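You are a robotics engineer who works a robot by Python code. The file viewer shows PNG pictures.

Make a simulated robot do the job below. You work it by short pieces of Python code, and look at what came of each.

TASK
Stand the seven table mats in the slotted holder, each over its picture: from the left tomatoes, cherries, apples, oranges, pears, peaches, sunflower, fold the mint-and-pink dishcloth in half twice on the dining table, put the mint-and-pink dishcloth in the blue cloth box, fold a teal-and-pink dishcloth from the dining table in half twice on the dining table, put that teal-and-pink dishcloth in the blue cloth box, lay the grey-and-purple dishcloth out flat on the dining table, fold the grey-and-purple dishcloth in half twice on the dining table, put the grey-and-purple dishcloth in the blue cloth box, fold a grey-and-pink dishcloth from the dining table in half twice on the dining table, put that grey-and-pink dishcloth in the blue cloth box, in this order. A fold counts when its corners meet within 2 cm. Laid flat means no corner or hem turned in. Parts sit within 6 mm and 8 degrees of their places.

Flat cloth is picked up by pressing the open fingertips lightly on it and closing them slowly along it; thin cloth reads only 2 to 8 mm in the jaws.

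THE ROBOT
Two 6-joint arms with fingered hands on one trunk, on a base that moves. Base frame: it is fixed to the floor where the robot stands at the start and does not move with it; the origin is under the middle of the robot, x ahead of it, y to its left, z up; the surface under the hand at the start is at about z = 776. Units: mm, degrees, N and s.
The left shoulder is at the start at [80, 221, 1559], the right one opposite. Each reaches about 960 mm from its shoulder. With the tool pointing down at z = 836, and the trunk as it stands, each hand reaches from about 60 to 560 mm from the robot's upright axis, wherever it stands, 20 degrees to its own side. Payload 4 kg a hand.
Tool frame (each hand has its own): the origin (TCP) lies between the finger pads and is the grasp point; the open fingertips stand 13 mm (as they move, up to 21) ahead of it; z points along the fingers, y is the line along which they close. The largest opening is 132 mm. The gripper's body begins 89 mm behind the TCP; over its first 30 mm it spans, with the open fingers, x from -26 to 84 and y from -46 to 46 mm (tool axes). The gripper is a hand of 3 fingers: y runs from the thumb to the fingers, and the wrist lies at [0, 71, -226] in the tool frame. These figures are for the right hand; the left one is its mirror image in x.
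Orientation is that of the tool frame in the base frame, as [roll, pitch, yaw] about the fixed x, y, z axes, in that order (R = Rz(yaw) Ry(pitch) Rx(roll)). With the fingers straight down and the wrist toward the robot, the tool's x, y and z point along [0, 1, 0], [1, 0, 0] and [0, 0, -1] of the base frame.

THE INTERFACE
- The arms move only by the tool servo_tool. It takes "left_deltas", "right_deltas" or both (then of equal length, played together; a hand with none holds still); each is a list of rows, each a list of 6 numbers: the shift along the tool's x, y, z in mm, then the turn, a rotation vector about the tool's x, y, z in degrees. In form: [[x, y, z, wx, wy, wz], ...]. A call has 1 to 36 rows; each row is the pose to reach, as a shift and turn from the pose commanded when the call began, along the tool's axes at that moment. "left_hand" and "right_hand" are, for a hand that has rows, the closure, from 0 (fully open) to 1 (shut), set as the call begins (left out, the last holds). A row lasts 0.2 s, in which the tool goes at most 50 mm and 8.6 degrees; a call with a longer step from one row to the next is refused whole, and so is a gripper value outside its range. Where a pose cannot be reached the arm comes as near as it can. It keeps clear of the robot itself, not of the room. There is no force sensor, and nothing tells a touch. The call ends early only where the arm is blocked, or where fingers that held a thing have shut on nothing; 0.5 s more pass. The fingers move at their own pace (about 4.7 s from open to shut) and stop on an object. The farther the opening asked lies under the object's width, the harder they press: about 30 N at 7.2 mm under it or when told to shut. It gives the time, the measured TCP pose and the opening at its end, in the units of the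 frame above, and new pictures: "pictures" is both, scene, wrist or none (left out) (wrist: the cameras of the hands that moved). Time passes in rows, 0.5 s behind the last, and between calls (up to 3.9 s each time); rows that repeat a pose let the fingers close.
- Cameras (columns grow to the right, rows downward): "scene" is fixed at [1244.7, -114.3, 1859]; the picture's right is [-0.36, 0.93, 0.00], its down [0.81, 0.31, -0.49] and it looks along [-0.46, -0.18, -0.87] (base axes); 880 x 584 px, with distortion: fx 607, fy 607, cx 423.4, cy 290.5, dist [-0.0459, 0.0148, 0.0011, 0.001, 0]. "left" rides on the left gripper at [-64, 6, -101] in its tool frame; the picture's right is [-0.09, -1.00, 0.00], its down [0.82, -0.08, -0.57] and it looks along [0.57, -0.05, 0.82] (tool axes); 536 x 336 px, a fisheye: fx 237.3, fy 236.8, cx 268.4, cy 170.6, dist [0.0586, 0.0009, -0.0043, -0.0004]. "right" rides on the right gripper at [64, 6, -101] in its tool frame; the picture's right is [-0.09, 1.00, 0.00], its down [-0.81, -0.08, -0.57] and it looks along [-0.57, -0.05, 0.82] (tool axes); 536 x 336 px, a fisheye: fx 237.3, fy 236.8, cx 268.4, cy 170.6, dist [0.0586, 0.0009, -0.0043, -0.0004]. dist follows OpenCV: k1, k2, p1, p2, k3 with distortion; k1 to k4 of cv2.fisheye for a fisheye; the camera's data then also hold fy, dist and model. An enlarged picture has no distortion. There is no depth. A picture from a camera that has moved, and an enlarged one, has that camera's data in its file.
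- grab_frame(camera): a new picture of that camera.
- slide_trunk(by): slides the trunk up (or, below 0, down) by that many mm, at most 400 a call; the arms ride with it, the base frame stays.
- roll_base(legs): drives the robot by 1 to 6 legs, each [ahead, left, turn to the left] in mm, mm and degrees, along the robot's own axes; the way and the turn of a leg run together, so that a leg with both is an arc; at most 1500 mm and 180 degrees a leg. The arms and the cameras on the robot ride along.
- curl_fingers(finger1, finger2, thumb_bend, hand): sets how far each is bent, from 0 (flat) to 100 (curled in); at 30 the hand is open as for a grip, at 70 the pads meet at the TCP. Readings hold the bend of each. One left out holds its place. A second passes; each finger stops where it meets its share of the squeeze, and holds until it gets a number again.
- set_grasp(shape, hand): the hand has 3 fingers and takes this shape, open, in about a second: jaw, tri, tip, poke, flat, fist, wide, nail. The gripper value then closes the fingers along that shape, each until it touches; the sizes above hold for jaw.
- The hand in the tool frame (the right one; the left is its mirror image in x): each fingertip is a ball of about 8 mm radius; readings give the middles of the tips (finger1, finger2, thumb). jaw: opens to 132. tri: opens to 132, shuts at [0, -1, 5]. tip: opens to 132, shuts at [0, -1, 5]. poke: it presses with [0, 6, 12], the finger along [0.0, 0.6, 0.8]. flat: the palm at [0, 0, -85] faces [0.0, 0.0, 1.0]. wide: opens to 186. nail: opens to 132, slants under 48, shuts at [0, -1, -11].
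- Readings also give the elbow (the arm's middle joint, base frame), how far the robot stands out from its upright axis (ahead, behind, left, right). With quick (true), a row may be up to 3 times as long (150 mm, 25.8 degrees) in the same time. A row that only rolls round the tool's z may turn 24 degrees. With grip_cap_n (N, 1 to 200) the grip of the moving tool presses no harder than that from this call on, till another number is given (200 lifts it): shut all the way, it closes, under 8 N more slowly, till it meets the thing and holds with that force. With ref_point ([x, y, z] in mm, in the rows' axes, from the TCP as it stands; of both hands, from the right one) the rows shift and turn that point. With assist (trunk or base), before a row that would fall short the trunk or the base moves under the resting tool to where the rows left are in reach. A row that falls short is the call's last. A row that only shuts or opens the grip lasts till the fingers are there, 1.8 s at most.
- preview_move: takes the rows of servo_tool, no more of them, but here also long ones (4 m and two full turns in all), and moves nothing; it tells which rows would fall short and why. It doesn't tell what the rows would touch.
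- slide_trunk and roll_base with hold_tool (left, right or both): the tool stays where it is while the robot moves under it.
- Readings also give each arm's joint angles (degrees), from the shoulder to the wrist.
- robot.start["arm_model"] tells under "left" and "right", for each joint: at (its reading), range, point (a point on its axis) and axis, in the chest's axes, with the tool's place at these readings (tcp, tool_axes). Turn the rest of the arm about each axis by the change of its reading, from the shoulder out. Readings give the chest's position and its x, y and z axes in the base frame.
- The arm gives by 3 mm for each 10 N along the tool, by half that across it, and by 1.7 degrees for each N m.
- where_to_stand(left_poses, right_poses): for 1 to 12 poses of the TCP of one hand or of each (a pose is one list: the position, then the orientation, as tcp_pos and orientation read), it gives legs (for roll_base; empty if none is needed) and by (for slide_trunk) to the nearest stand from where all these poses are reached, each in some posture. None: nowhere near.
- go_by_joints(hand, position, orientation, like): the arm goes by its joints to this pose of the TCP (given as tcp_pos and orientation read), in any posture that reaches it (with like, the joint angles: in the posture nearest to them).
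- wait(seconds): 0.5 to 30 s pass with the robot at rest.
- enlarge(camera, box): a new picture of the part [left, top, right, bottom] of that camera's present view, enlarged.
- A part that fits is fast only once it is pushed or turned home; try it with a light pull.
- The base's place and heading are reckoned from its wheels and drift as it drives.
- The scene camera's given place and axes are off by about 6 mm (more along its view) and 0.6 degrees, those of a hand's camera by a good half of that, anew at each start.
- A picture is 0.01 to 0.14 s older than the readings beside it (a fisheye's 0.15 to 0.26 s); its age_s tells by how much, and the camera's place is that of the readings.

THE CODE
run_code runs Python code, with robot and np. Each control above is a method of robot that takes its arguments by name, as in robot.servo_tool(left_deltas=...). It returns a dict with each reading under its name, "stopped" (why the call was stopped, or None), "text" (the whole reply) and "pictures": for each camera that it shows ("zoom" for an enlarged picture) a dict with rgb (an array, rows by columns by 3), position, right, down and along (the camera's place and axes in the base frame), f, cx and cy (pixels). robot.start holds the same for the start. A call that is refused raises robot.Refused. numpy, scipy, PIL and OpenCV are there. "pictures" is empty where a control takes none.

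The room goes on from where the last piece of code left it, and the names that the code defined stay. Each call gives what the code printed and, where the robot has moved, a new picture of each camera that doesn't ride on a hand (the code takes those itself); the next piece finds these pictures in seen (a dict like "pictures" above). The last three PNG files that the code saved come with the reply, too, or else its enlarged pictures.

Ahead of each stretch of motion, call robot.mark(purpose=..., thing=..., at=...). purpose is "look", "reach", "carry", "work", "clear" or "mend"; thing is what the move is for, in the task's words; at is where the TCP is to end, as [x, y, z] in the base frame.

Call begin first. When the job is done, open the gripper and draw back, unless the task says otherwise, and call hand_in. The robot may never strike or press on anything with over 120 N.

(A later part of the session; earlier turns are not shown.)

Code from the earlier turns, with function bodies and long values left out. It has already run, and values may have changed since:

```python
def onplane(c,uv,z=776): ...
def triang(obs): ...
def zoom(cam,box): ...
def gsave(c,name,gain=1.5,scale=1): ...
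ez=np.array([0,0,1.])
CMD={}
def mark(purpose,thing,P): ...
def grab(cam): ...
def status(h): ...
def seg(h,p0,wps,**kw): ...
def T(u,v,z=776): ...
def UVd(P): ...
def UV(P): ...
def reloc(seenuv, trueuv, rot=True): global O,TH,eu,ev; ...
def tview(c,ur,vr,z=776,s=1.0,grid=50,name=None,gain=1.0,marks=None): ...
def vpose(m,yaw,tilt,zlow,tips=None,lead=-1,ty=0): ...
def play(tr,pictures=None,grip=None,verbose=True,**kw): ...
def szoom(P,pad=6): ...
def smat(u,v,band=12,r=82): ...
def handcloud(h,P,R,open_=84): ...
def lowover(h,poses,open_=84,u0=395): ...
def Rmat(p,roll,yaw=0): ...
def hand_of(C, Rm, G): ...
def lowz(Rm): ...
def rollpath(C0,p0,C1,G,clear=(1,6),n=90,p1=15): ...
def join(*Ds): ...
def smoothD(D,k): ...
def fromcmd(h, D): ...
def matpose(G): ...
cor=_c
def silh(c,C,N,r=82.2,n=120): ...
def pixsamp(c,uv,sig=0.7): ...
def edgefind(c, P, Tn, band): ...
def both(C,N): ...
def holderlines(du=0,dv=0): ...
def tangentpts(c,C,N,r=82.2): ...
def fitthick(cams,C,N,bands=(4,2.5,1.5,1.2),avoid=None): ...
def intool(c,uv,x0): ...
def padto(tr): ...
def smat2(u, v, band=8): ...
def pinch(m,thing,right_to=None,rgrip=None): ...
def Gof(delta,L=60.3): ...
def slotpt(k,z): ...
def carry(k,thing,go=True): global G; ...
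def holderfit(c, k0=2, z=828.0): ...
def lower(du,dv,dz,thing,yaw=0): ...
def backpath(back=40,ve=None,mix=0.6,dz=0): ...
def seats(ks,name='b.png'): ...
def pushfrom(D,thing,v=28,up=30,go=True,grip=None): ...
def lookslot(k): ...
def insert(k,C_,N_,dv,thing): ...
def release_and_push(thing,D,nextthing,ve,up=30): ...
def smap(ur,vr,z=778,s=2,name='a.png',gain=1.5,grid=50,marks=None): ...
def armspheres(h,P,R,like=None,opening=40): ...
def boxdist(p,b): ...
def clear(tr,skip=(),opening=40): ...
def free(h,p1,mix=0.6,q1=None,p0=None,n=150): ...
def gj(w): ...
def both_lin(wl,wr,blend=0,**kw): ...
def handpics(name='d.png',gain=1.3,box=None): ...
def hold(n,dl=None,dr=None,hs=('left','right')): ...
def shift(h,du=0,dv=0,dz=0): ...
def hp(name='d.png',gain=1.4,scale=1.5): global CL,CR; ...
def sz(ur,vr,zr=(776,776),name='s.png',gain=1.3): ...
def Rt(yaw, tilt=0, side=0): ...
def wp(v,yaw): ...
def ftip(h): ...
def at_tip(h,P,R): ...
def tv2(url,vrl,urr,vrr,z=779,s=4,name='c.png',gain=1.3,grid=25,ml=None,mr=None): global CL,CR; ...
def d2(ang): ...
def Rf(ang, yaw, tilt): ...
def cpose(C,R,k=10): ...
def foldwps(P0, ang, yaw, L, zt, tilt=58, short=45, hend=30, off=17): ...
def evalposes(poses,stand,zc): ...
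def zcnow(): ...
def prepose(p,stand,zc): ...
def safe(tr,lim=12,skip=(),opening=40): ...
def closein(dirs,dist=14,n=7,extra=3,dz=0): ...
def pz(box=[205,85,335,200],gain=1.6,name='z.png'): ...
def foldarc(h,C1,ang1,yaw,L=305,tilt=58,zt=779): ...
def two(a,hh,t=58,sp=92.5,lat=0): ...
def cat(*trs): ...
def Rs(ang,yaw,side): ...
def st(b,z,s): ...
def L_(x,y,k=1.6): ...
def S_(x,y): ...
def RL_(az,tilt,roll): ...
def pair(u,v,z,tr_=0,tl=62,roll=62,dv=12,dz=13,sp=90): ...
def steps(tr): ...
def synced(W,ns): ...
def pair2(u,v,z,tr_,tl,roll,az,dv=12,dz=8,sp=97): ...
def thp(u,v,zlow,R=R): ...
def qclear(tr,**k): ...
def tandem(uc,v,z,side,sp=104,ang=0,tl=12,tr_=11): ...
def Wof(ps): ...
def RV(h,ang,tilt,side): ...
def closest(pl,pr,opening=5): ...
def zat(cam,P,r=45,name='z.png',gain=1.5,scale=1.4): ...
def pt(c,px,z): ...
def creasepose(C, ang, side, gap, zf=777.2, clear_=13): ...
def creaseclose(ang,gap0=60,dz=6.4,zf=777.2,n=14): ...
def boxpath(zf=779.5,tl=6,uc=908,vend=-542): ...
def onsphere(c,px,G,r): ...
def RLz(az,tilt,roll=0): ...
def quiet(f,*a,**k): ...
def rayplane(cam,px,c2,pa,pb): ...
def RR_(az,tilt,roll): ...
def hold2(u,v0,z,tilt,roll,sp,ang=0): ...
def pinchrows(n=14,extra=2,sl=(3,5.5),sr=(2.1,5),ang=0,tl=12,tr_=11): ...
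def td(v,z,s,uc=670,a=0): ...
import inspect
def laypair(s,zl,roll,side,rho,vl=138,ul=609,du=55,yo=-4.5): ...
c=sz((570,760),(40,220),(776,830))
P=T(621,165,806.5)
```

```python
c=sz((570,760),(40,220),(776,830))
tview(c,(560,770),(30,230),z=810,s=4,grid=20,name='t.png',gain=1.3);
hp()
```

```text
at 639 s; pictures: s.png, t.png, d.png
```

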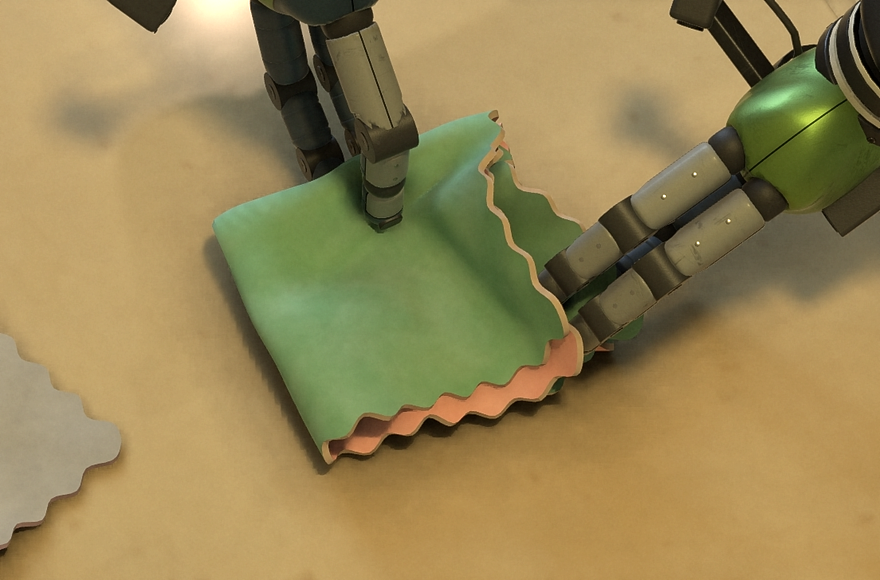

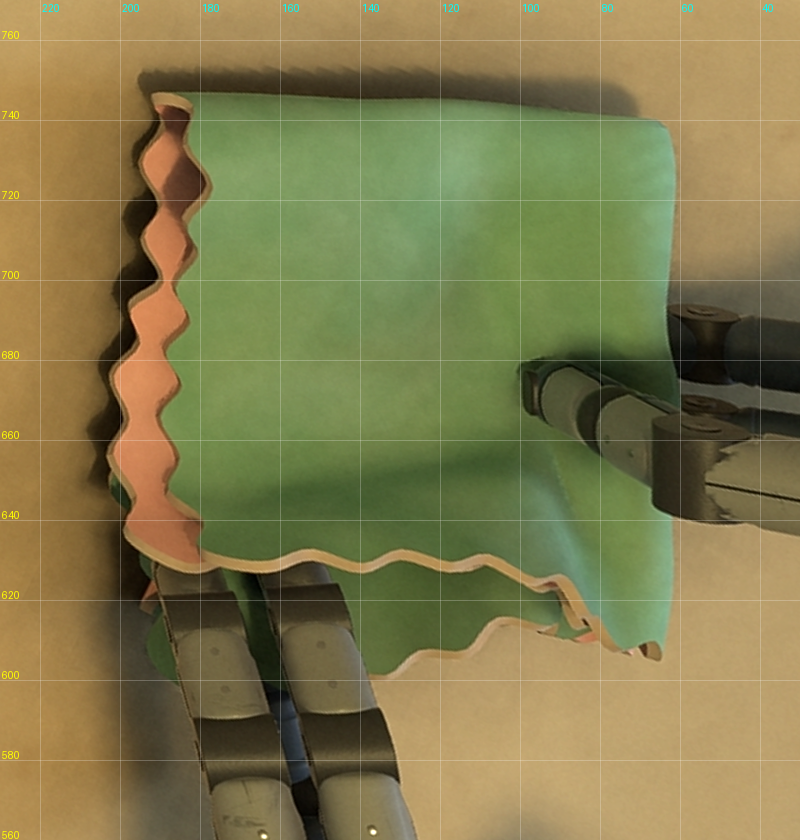

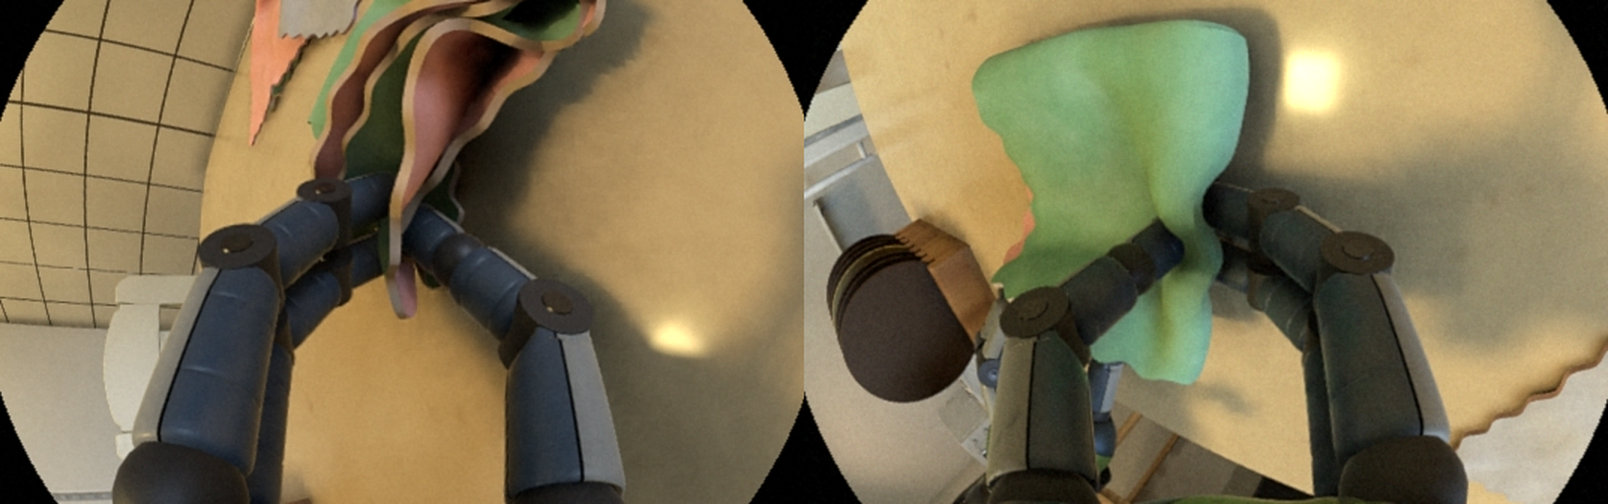

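```python
P0,R0=CMD['left']
W=[(P0+1.5*ez,R0),(T(580,186,807),RL_(0,62,68)),(T(555,212,832),RL_(0,66,70))]
tr=synced({'left':W},[4,4,4]); print(safe(tr,opening=22))
mark('clear','teal-and-pink dishcloth',W[-1][0])
play(tr,grip={'left':1-22/132})
```

```text
clear: {'col left': 59, 'table left': 4, 'table right': 15}
False
left at [554.9 212.1 832.2] err [-0.1  0.1  0.2] ang [-0.   0.1 -0.2] w 22.6 t 643.1
at 643 s; pictures: scene
```

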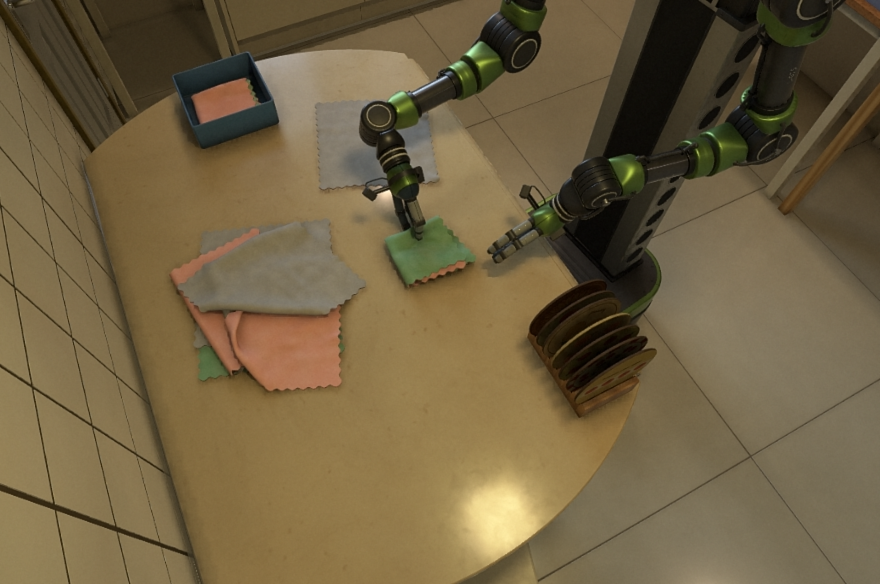

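```python
c=sz((570,760),(40,220),(776,830))
tview(c,(560,770),(30,230),z=790,s=4,grid=20,name='t.png',gain=1.3);
zl=zat('left',T(605,180,788),r=50,name='z.png')
```

```text
at 643 s; pictures: s.png, t.png, z.png
```

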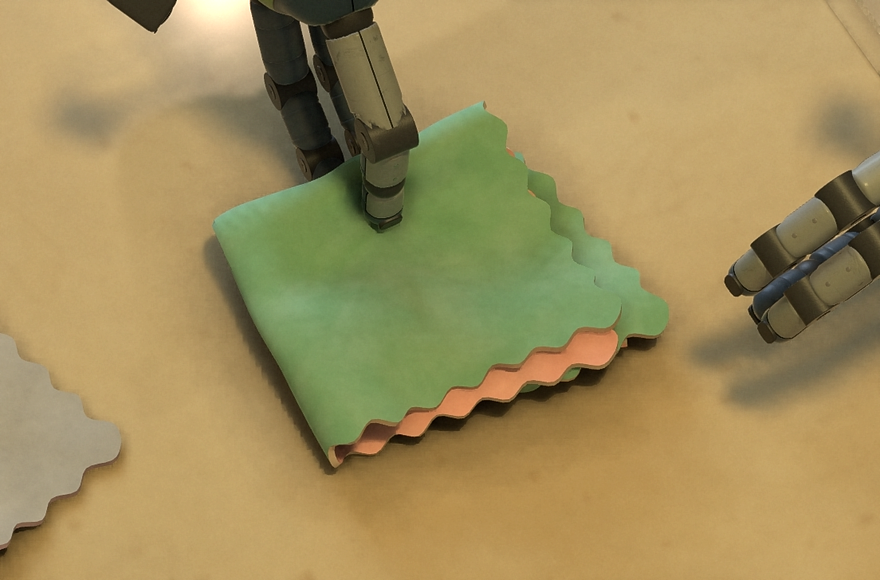

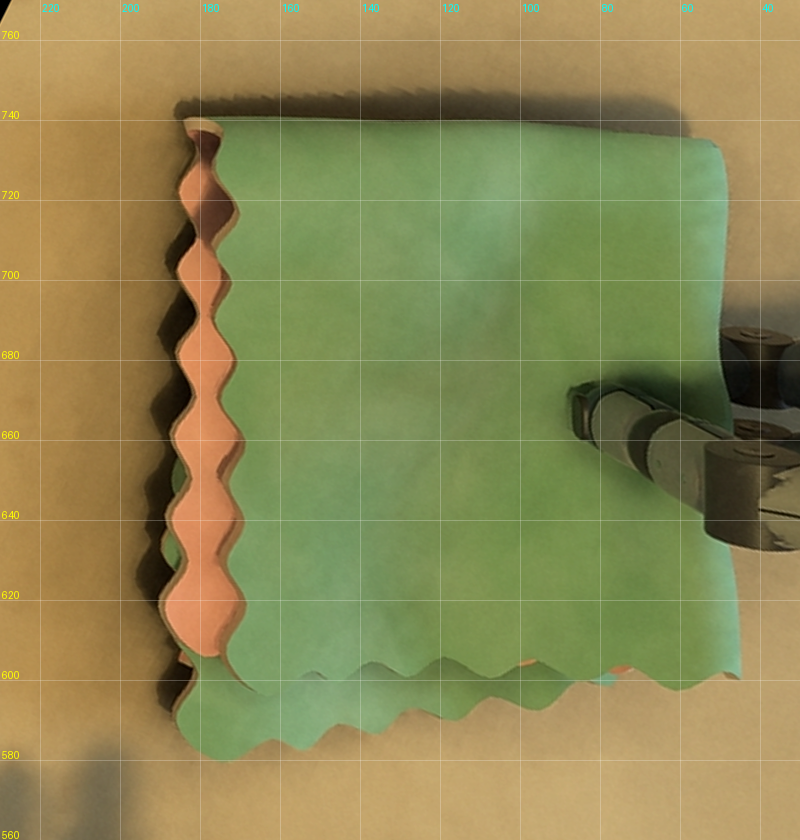

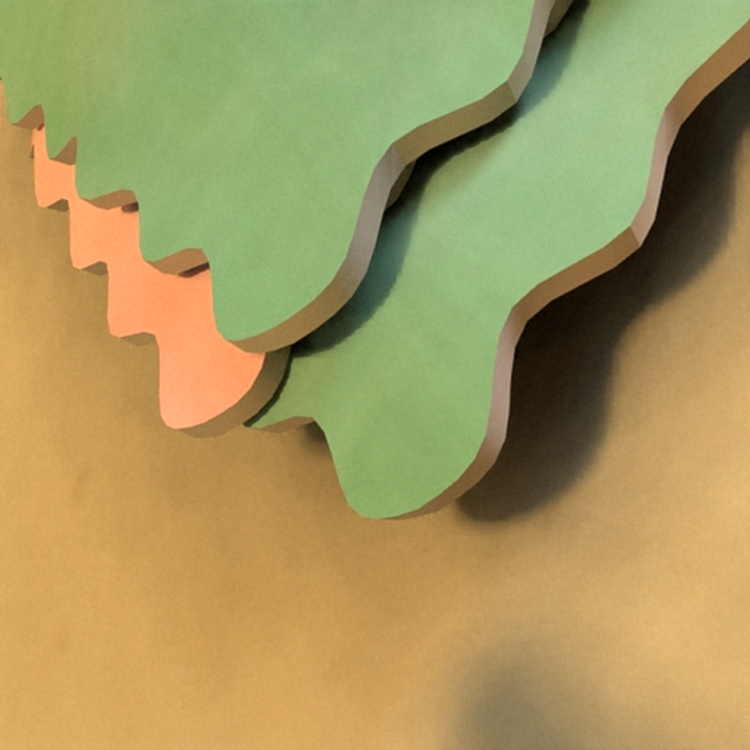

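```python
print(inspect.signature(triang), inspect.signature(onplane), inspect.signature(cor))
cs=sz((575,635),(150,205),(780,800),name='s.png',gain=1.5)
print(cs['rgb'].shape, zl['rgb'].shape)
print(UV(zl['position']))
hp()
```

```text
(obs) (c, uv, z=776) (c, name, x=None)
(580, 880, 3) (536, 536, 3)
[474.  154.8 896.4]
at 643 s; pictures: s.png, d.png
```

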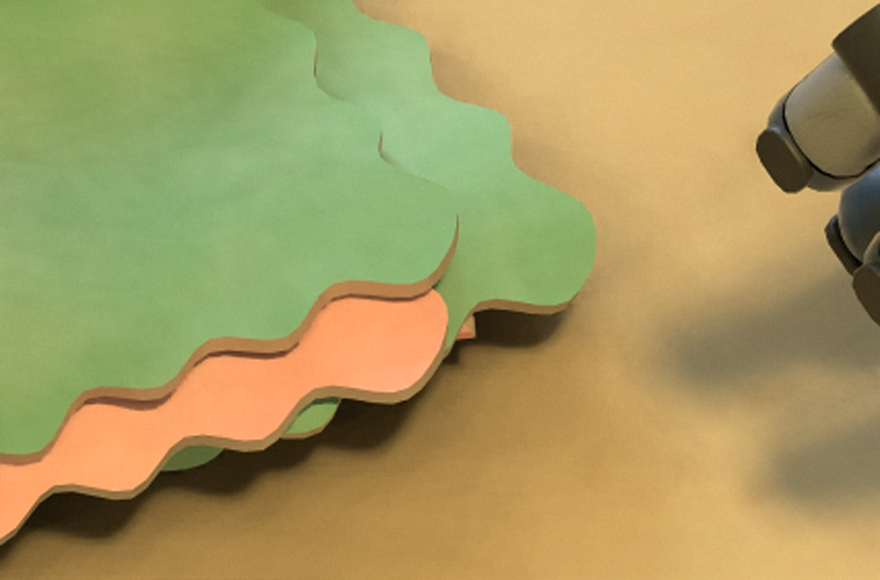

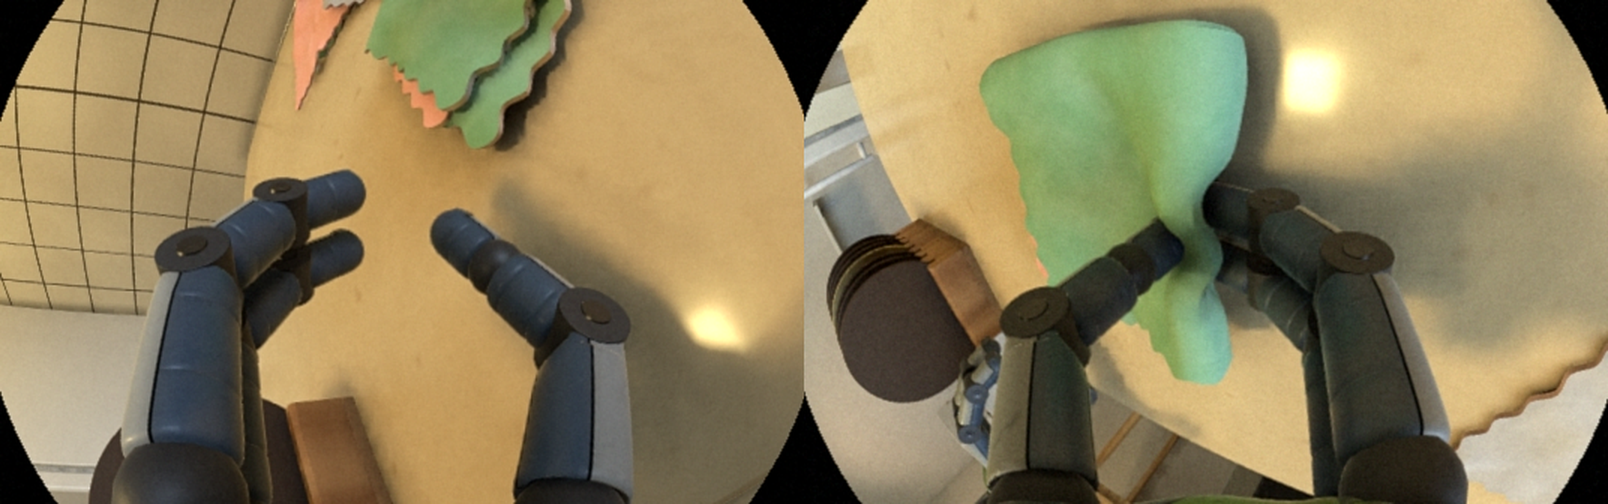

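```python
pts={'L1':((447,262),(262,352)),'L2':((432,375),(190,429)),'L3':((586,285),(405,519))}
res={}
for k,(a,b) in pts.items():
    r=triang([(cs,np.array(a,float)),(zl,np.array(b,float)/1.4)])
    print(k,r if not isinstance(r,tuple) else (UV(r[0]),r[1:]))
    res[k]=r[0] if isinstance(r,tuple) else r
print('L4?',UV(onplane(cs,np.array([476,333.]),779)[0]) if np.ndim(onplane(cs,np.array([476,333.]),779))>1 else UV(onplane(cs,np.array([476,333.]),779)))
for a in res:
    for b in res:
        if a<b: print(a,b,np.linalg.norm(res[a]-res[b]))
```

```text
L1 (array([606.4, 178. , 801.1]), ([np.float64(0.4514183612169126), np.float64(0.4514183612170237)],))
L2 (array([616.4, 191. , 797.2]), ([np.float64(1.3700600195410915), np.float64(1.3700600195409984)],))
L3 (array([586.4, 184. , 790. ]), ([np.float64(0.9440376748352858), np.float64(0.9440376748352466)],))
L4? [600.3 179.2 779. ]
L1 L2 16.816418732032595
L1 L3 23.58832742915936
L2 L3 31.61023678241074
at 643 s; pictures: none, as the robot has not moved
```

```python
c=grab('left'); z1=zoom('left',[215,0,400,125]); gsave(z1,'z.png',1.6,2.2)
c=grab('right'); z2=zoom('right',[100,0,330,270]); gsave(z2,'z2.png',1.4,2.5)
```

```text
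at 643 s; pictures: z.png, z2.png
```

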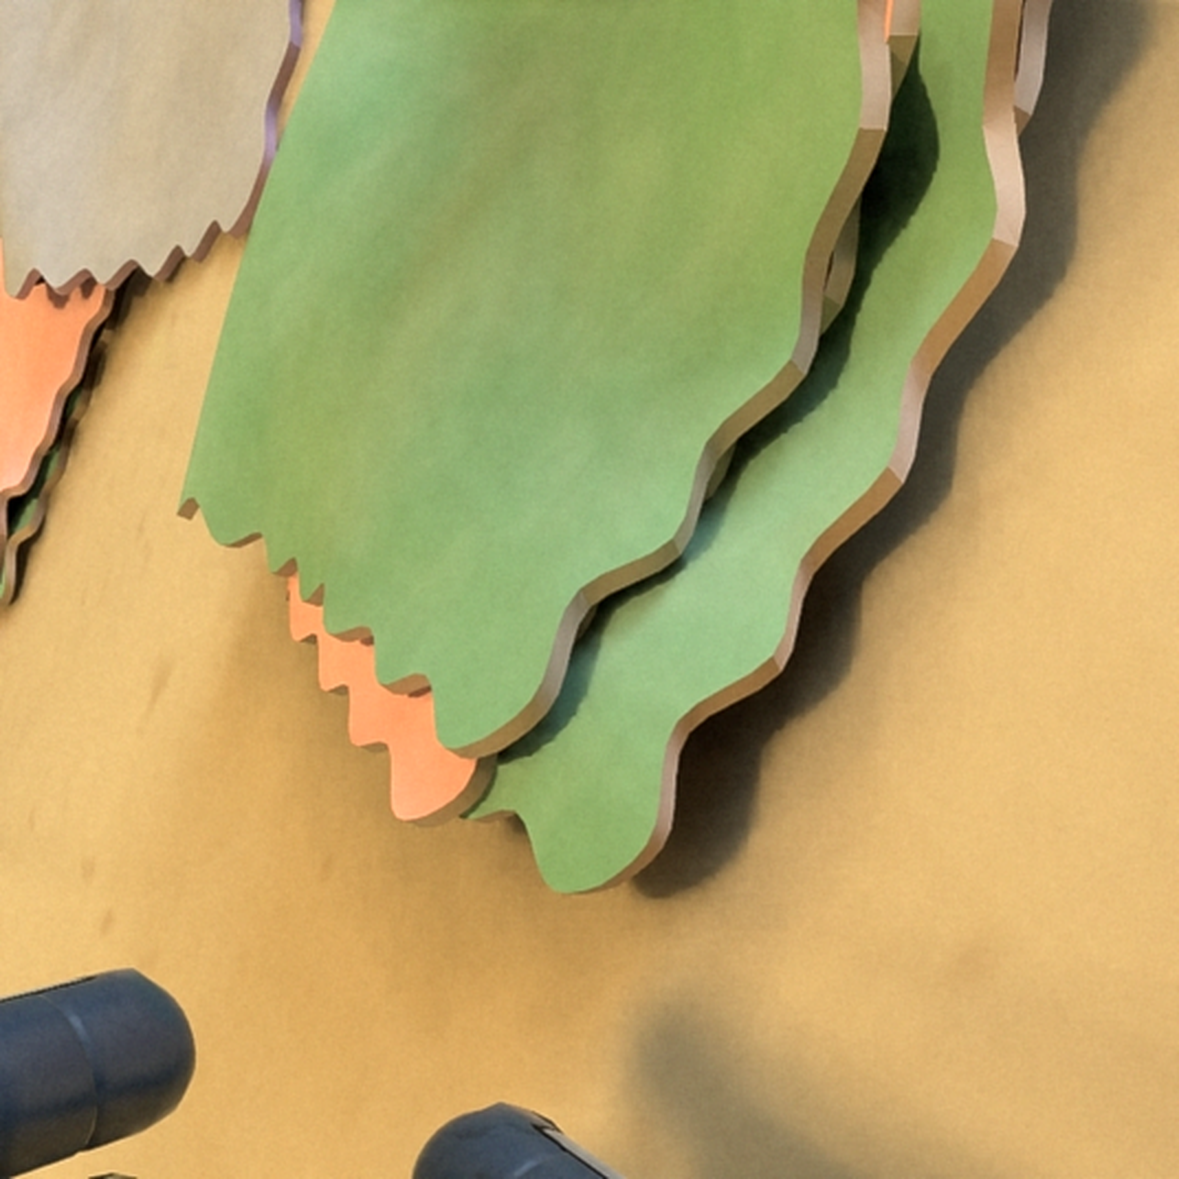

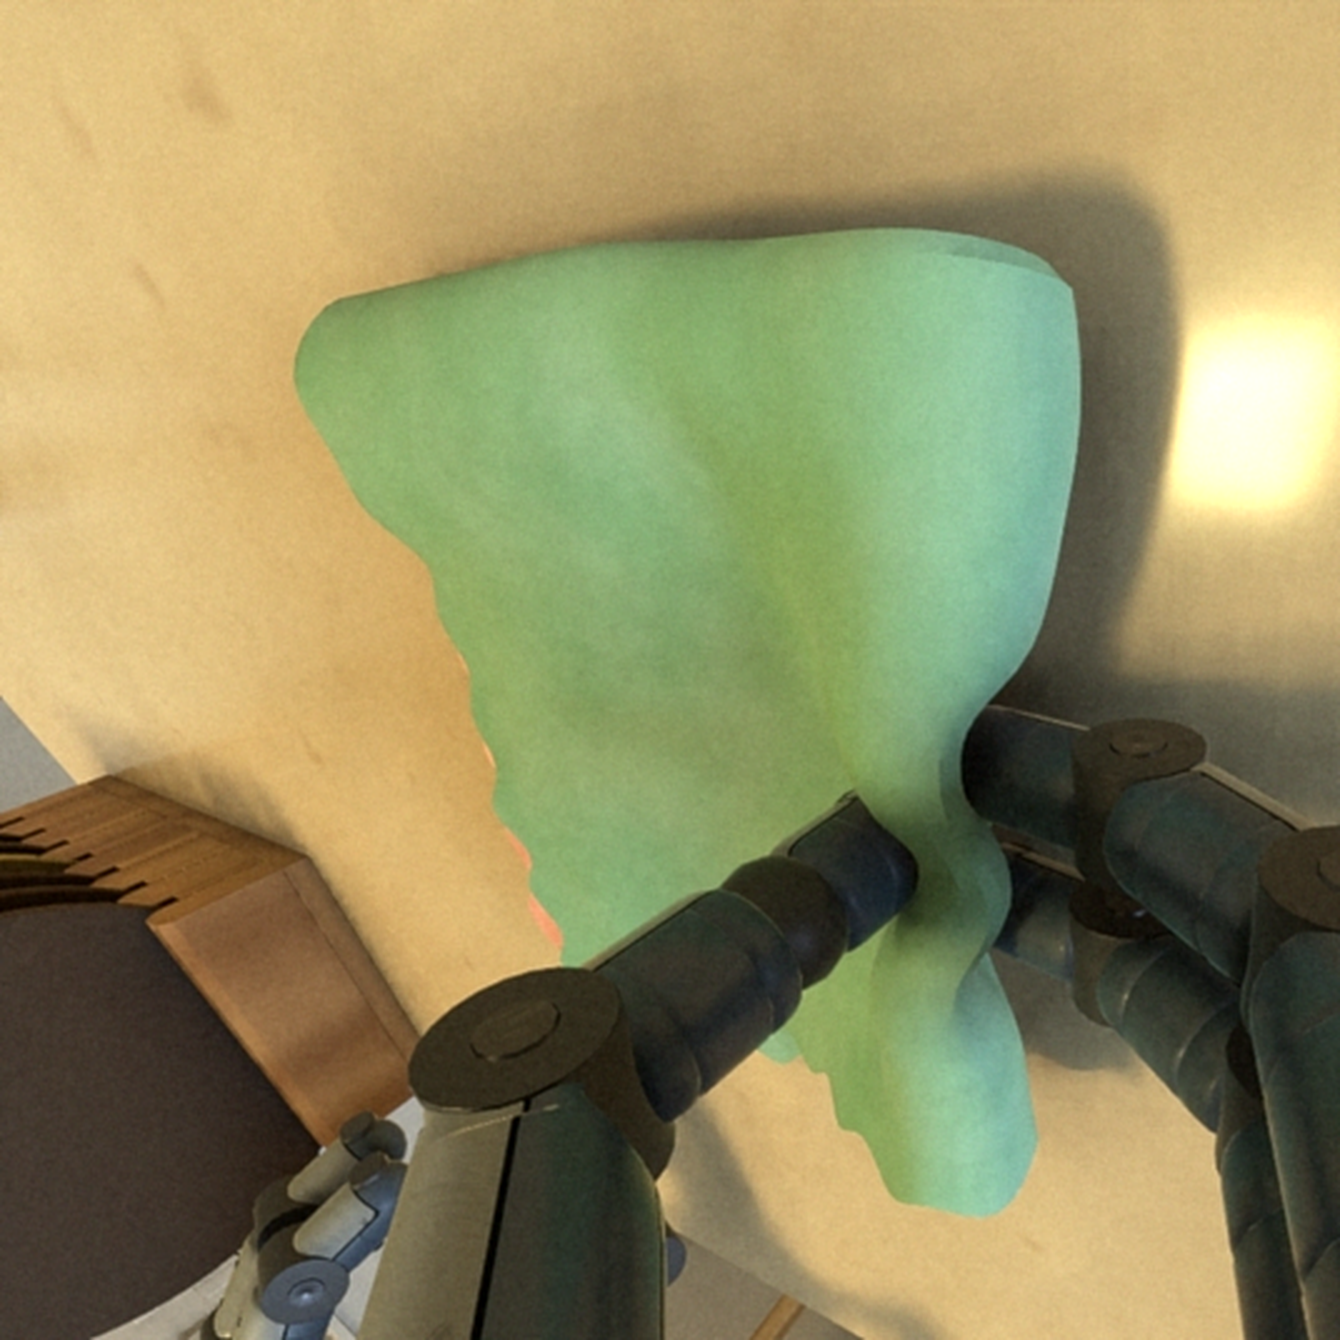

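```python
WR=[(T(668,80,835),Rs(0,-90,22)),(T(668,112,895),Rs(0,-90,8)),(T(668,125,942),Rs(0,-90,0))]
WL=[(T(550,200,842),RL_(0,65,50)),(T(548,165,856),RL_(0,63,22)),(T(552,135,862),RL_(0,62,0))]
tr=synced({'left':WL,'right':WR},[4,4,4]); print(safe(tr,opening=50))
mark('mend','teal-and-pink dishcloth',WR[-1][0])
play(tr,grip={'left':1-54/132})
```

```text
clear: {'col left': 59, 'table left': 19, 'table right': 15}
True
left at [551.3 135.5 862.7] err [-0.7  0.5  0.7] ang [ 0.1 -0.  -0. ] w 54.0 t 646.3
right at [667.6 125.6 942.2] err [-0.4  0.6  0.2] ang [-0.  -0.2  0. ] w 1.0 t 646.3
at 646 s; pictures: scene
```

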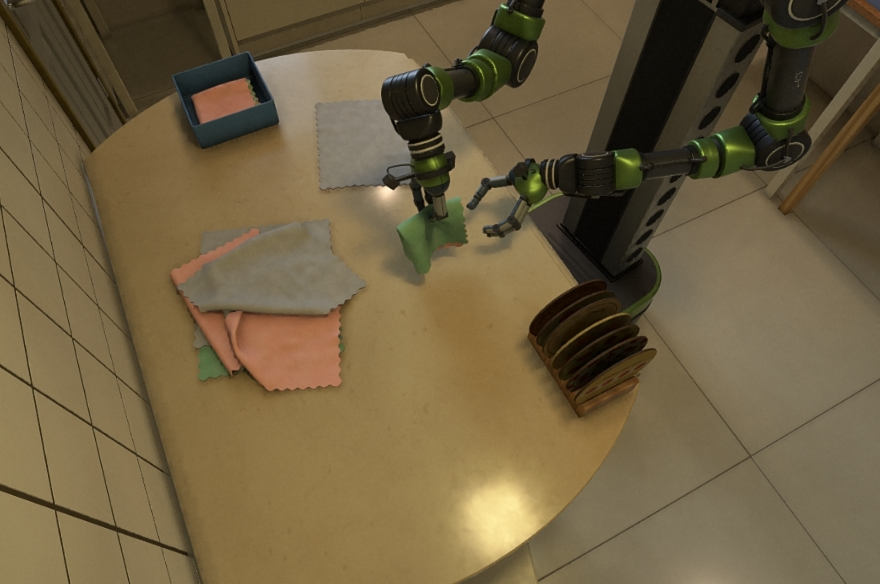

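```python
hp()
cs=sz((560,760),(40,220),(800,950))
zl=zat('left',T(620,130,835),r=70,name='z.png',gain=1.7,scale=1.8)
```

```text
at 648 s; pictures: d.png, s.png, z.png
```

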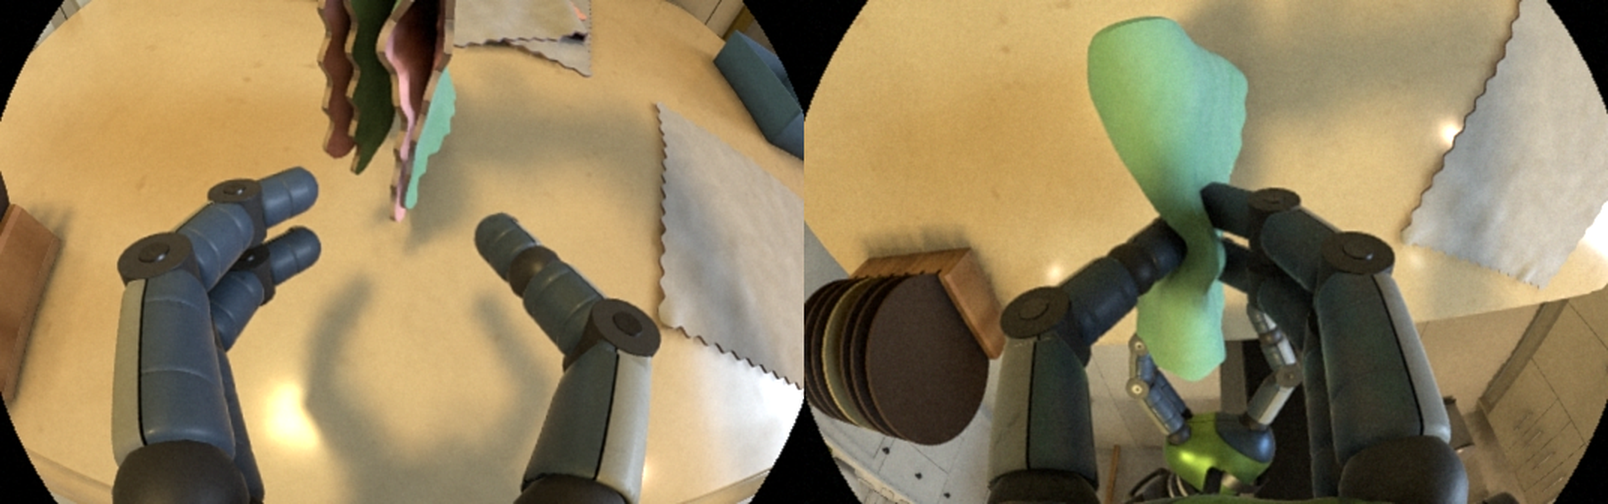

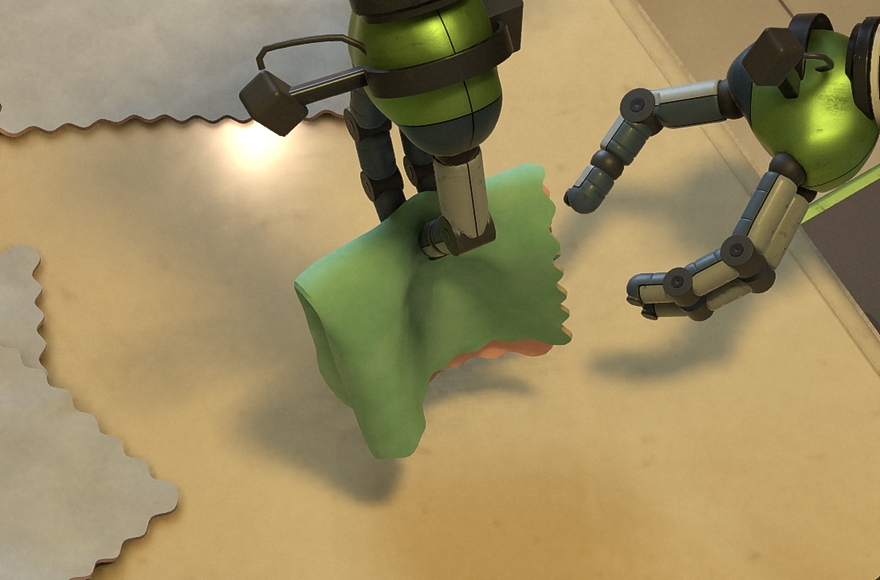

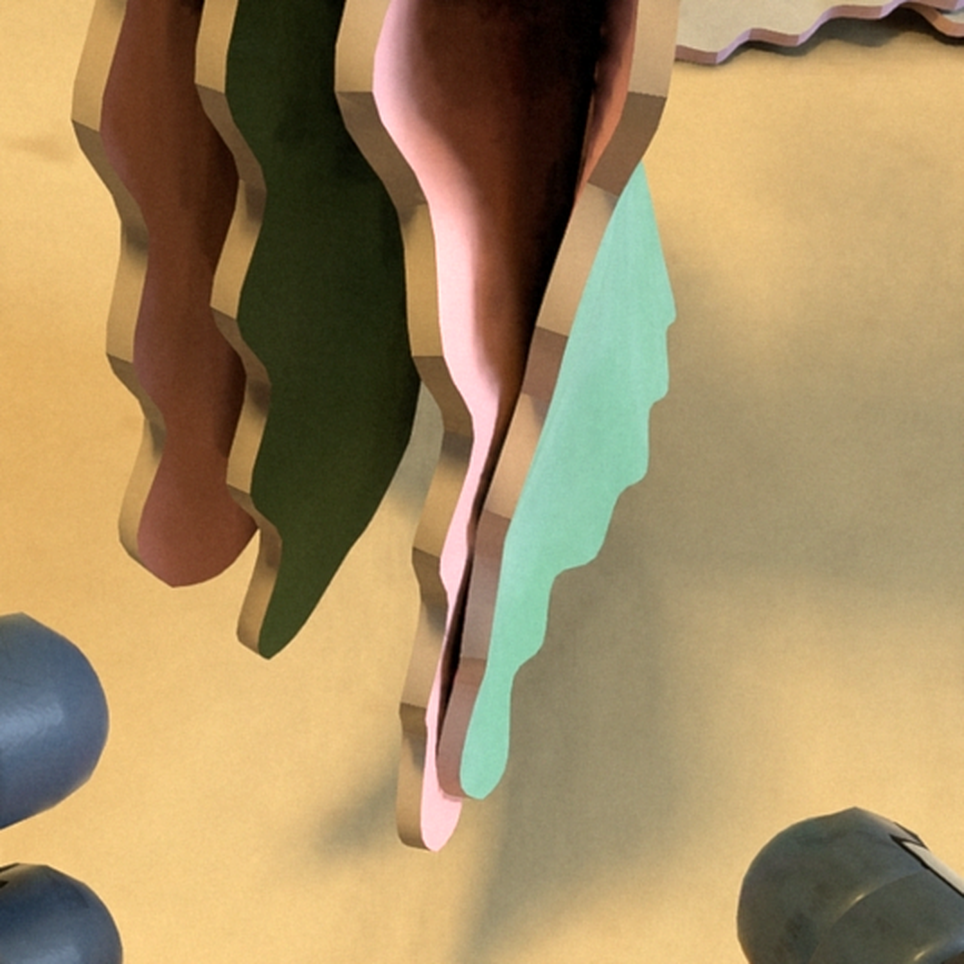

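```python
pts={'L1':((567,342),(150,578)),'L2':((543,354),(260,655))}
res={}
for k,(a,b) in pts.items():
    r=triang([(cs,np.array(a,float)),(zl,np.array(b,float)/1.8)])
    print(k,UV(r[0]),r[1]); res[k]=r[0]
G=CMD['right'][0]+CMD['right'][1]@np.array([0,-4.5,5])
print({k:np.linalg.norm(p-G) for k,p in res.items()})
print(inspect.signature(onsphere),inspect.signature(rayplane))
for k,b in {'L3':(425,850),'L4':(465,797)}.items():
    for zz in [825,820,815,810]:
        p=np.ravel(onplane(zl,np.array(b,float)/1.8,zz)); print(k,zz,UV(p),round(np.linalg.norm(p-G),1))
```

```text
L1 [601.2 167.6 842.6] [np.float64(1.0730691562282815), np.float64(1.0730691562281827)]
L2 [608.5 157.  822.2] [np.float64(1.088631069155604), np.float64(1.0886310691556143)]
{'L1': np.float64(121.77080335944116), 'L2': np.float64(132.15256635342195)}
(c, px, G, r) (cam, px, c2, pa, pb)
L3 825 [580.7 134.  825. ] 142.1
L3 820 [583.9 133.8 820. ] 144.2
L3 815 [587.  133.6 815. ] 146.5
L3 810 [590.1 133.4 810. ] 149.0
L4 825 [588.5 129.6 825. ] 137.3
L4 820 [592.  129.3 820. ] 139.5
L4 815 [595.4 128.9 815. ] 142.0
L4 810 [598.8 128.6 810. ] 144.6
at 648 s; pictures: none, as the robot has not moved
```

```python
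def onU(c,px,u):
    o=np.array(c['position']); p=np.ravel(onplane(c,np.array(px,float),700)); a=UV(o); b=UV(p)
    t=(u-a[0])/(b[0]-a[0]); return a+t*(b-a)
for k,u,pp in [('L1',600,[(88,125),(120,358),(132,535)]),('L2',606,[(210,88),(225,315),(240,490),(250,640)]),('L3',588,[(355,92),(425,357),(428,550),(412,705)]),('L4',595,[(648,95),(553,332),(493,515),(467,665)])]:
    print(k,[onU(zl,np.array(p)/1.8,u).round(0) for p in pp])
for w in [30,36,44]:
    R=RL_(0,62,0); P=T(622,160,864)
    print(w,[UV(P+R@np.array(t)).round(0) for t in [(-12,w/2+8,5),(12,w/2+8,5),(0,-w/2-9,4)]])
```

```text
L1 [array([600., 166., 895.]), array([600., 166., 873.]), array([600., 168., 851.])]
L2 [array([606., 157., 895.]), array([606., 157., 874.]), array([606., 157., 853.]), array([606., 157., 829.])]
L3 [array([588., 145., 907.]), array([588., 139., 887.]), array([588., 137., 865.]), array([588., 137., 842.])]
L4 [array([595., 124., 905.]), array([595., 128., 884.]), array([595., 131., 864.]), array([595., 131., 841.])]
30 [array([632., 183., 872.]), array([621., 183., 851.]), array([626., 136., 862.])]
36 [array([632., 186., 872.]), array([621., 186., 851.]), array([626., 133., 862.])]
44 [array([632., 190., 872.]), array([621., 190., 851.]), array([626., 129., 862.])]
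at 648 s; pictures: none, as the robot has not moved
```

```python
R=RL_(0,62,0)
WL=[(T(574,168,878),R),(T(600,168,870),R),(T(623,166,860),R)]
tr=synced({'left':WL},[6,4,4]); print(safe(tr,opening=50))
mark('mend','teal-and-pink dishcloth',WL[-1][0])
play(tr,grip={'left':1-27/132})
```

```text
clear: {'col left': 50}
True
left at [622.8 166.2 860.7] err [-0.2  0.2  0.7] ang [ 0.1 -0.  -0. ] w 27.4 t 651.1
at 651 s; pictures: scene
```

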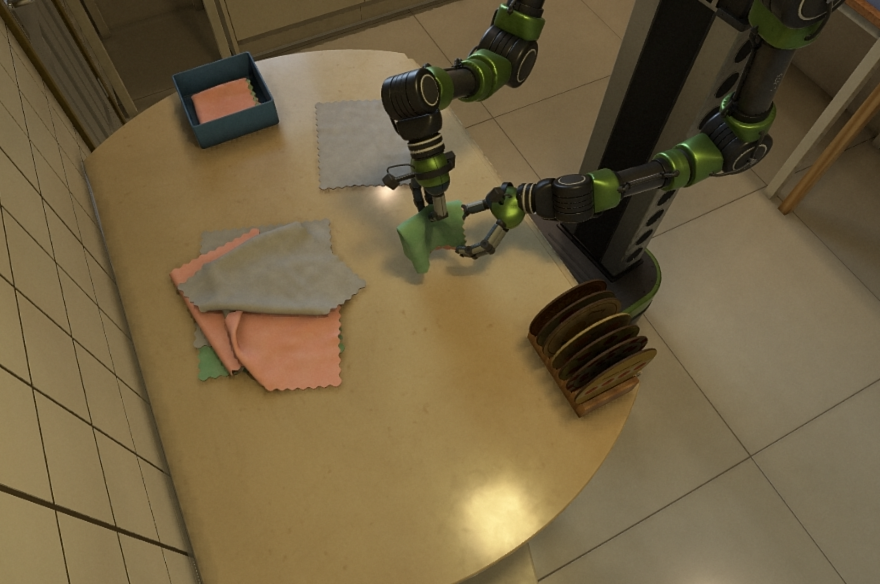

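```python
hp()
cs=sz((560,760),(40,220),(800,950))
pz([170,20,370,240])
```

```text
at 651 s; pictures: d.png, s.png, z.png
```

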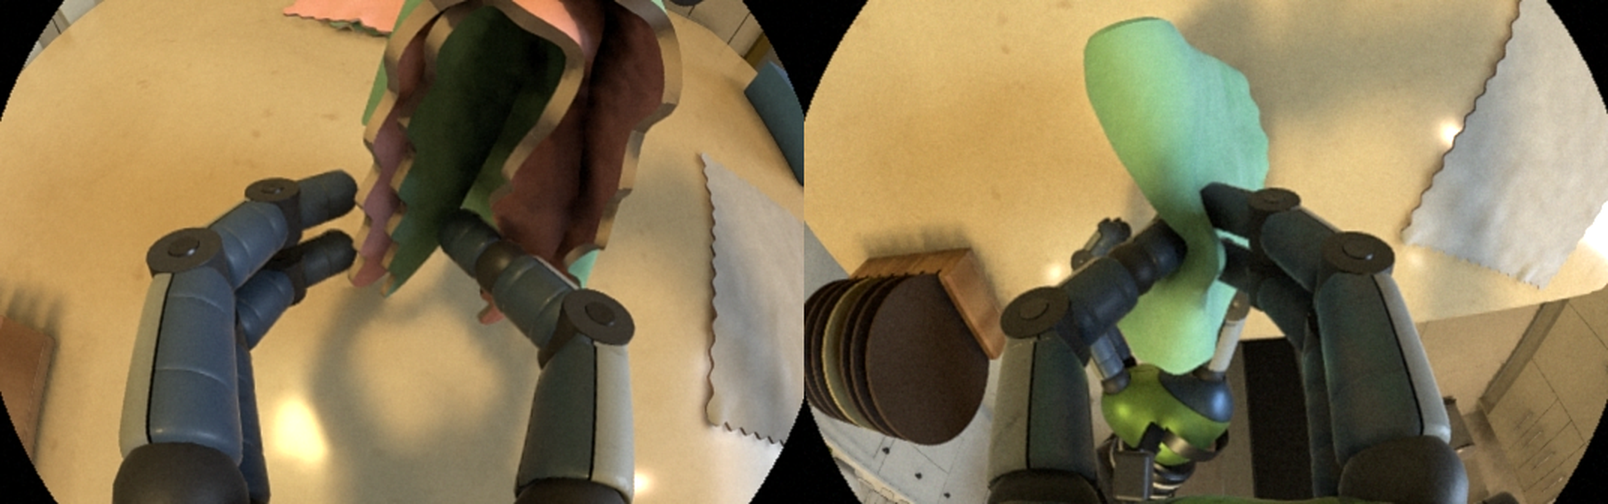

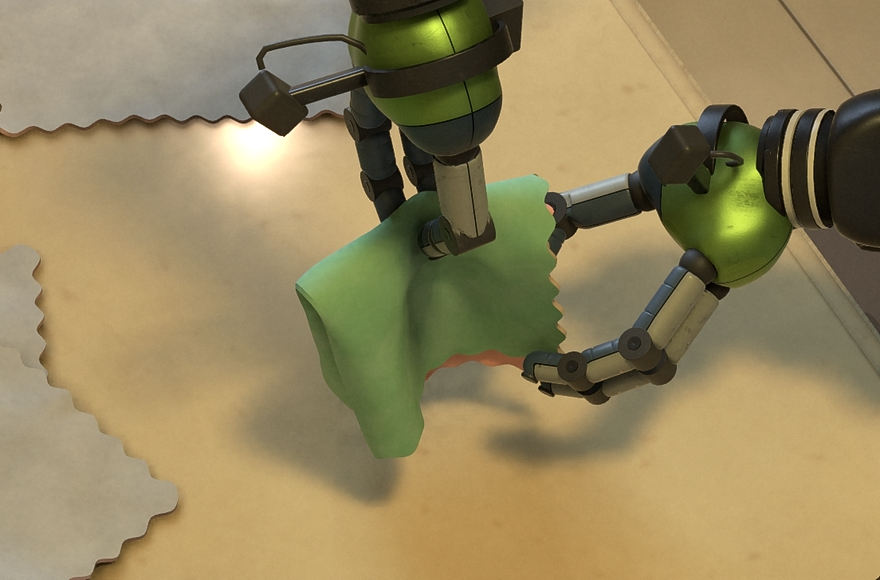

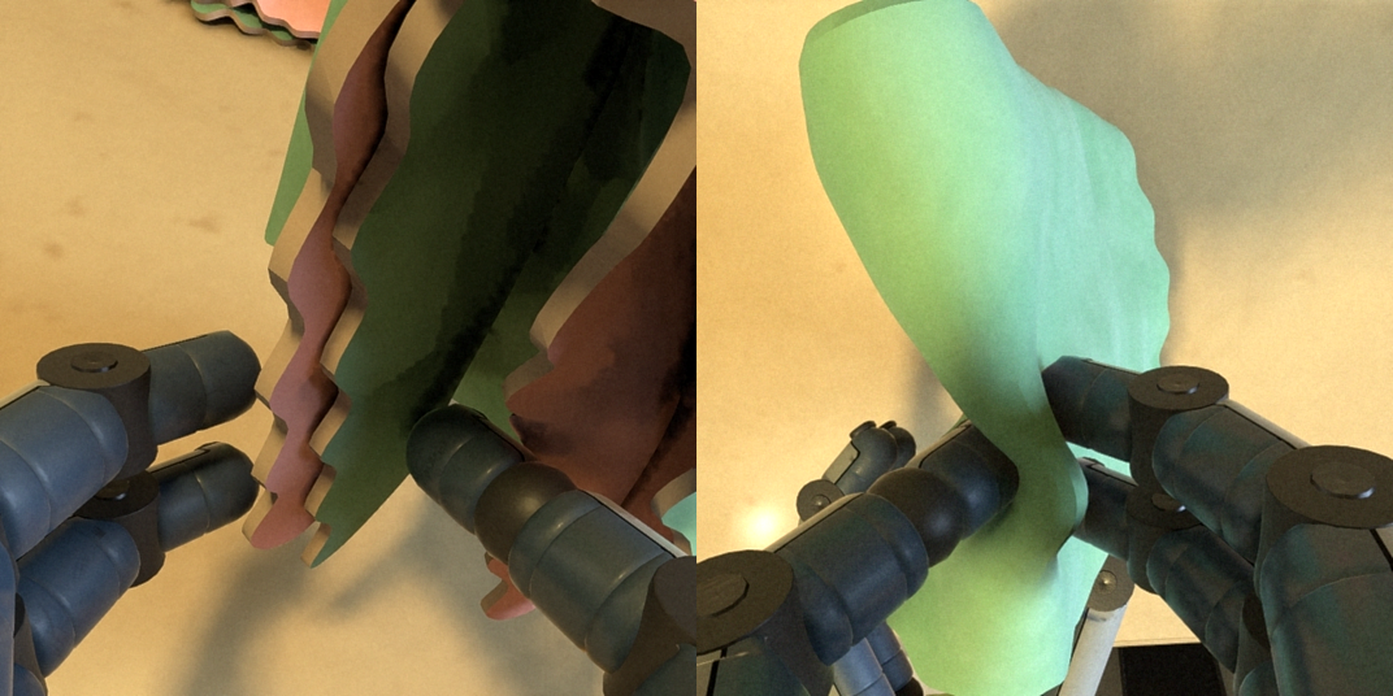

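```python
R=RL_(0,62,0); P=T(628,157,860)
tr=synced({'left':[(P,R),(P,R)]},[5,2])
mark('mend','teal-and-pink dishcloth',P)
play(tr,grip={'left':1},grip_cap_n=10); status('left')
```

```text
left at [628. 157. 860.] err [0. 0. 0.] ang [ 0.1 -0.  -0. ] w 0.0 t 653.1
left tips [[-11.6, 8.4, 5.8], [11.6, 6.1, 7.1], [0.6, -8.9, 6.1]] low z [859.5 838.4 847.6] bend [69.0, 70.0, 70.0]
at 653 s; pictures: scene
```

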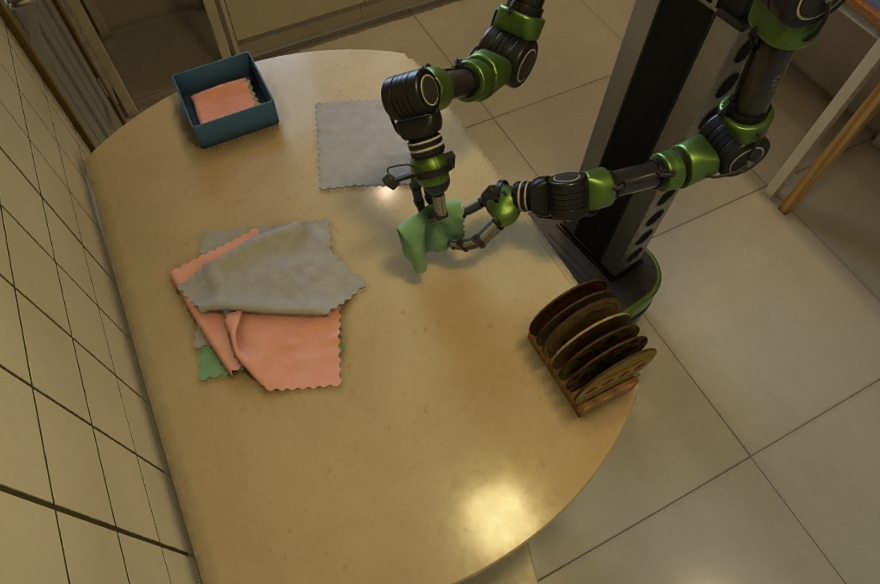

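```python
hp()
cs=sz((560,760),(40,220),(800,950))
pz([170,20,370,240])
```

```text
at 654 s; pictures: d.png, s.png, z.png
```

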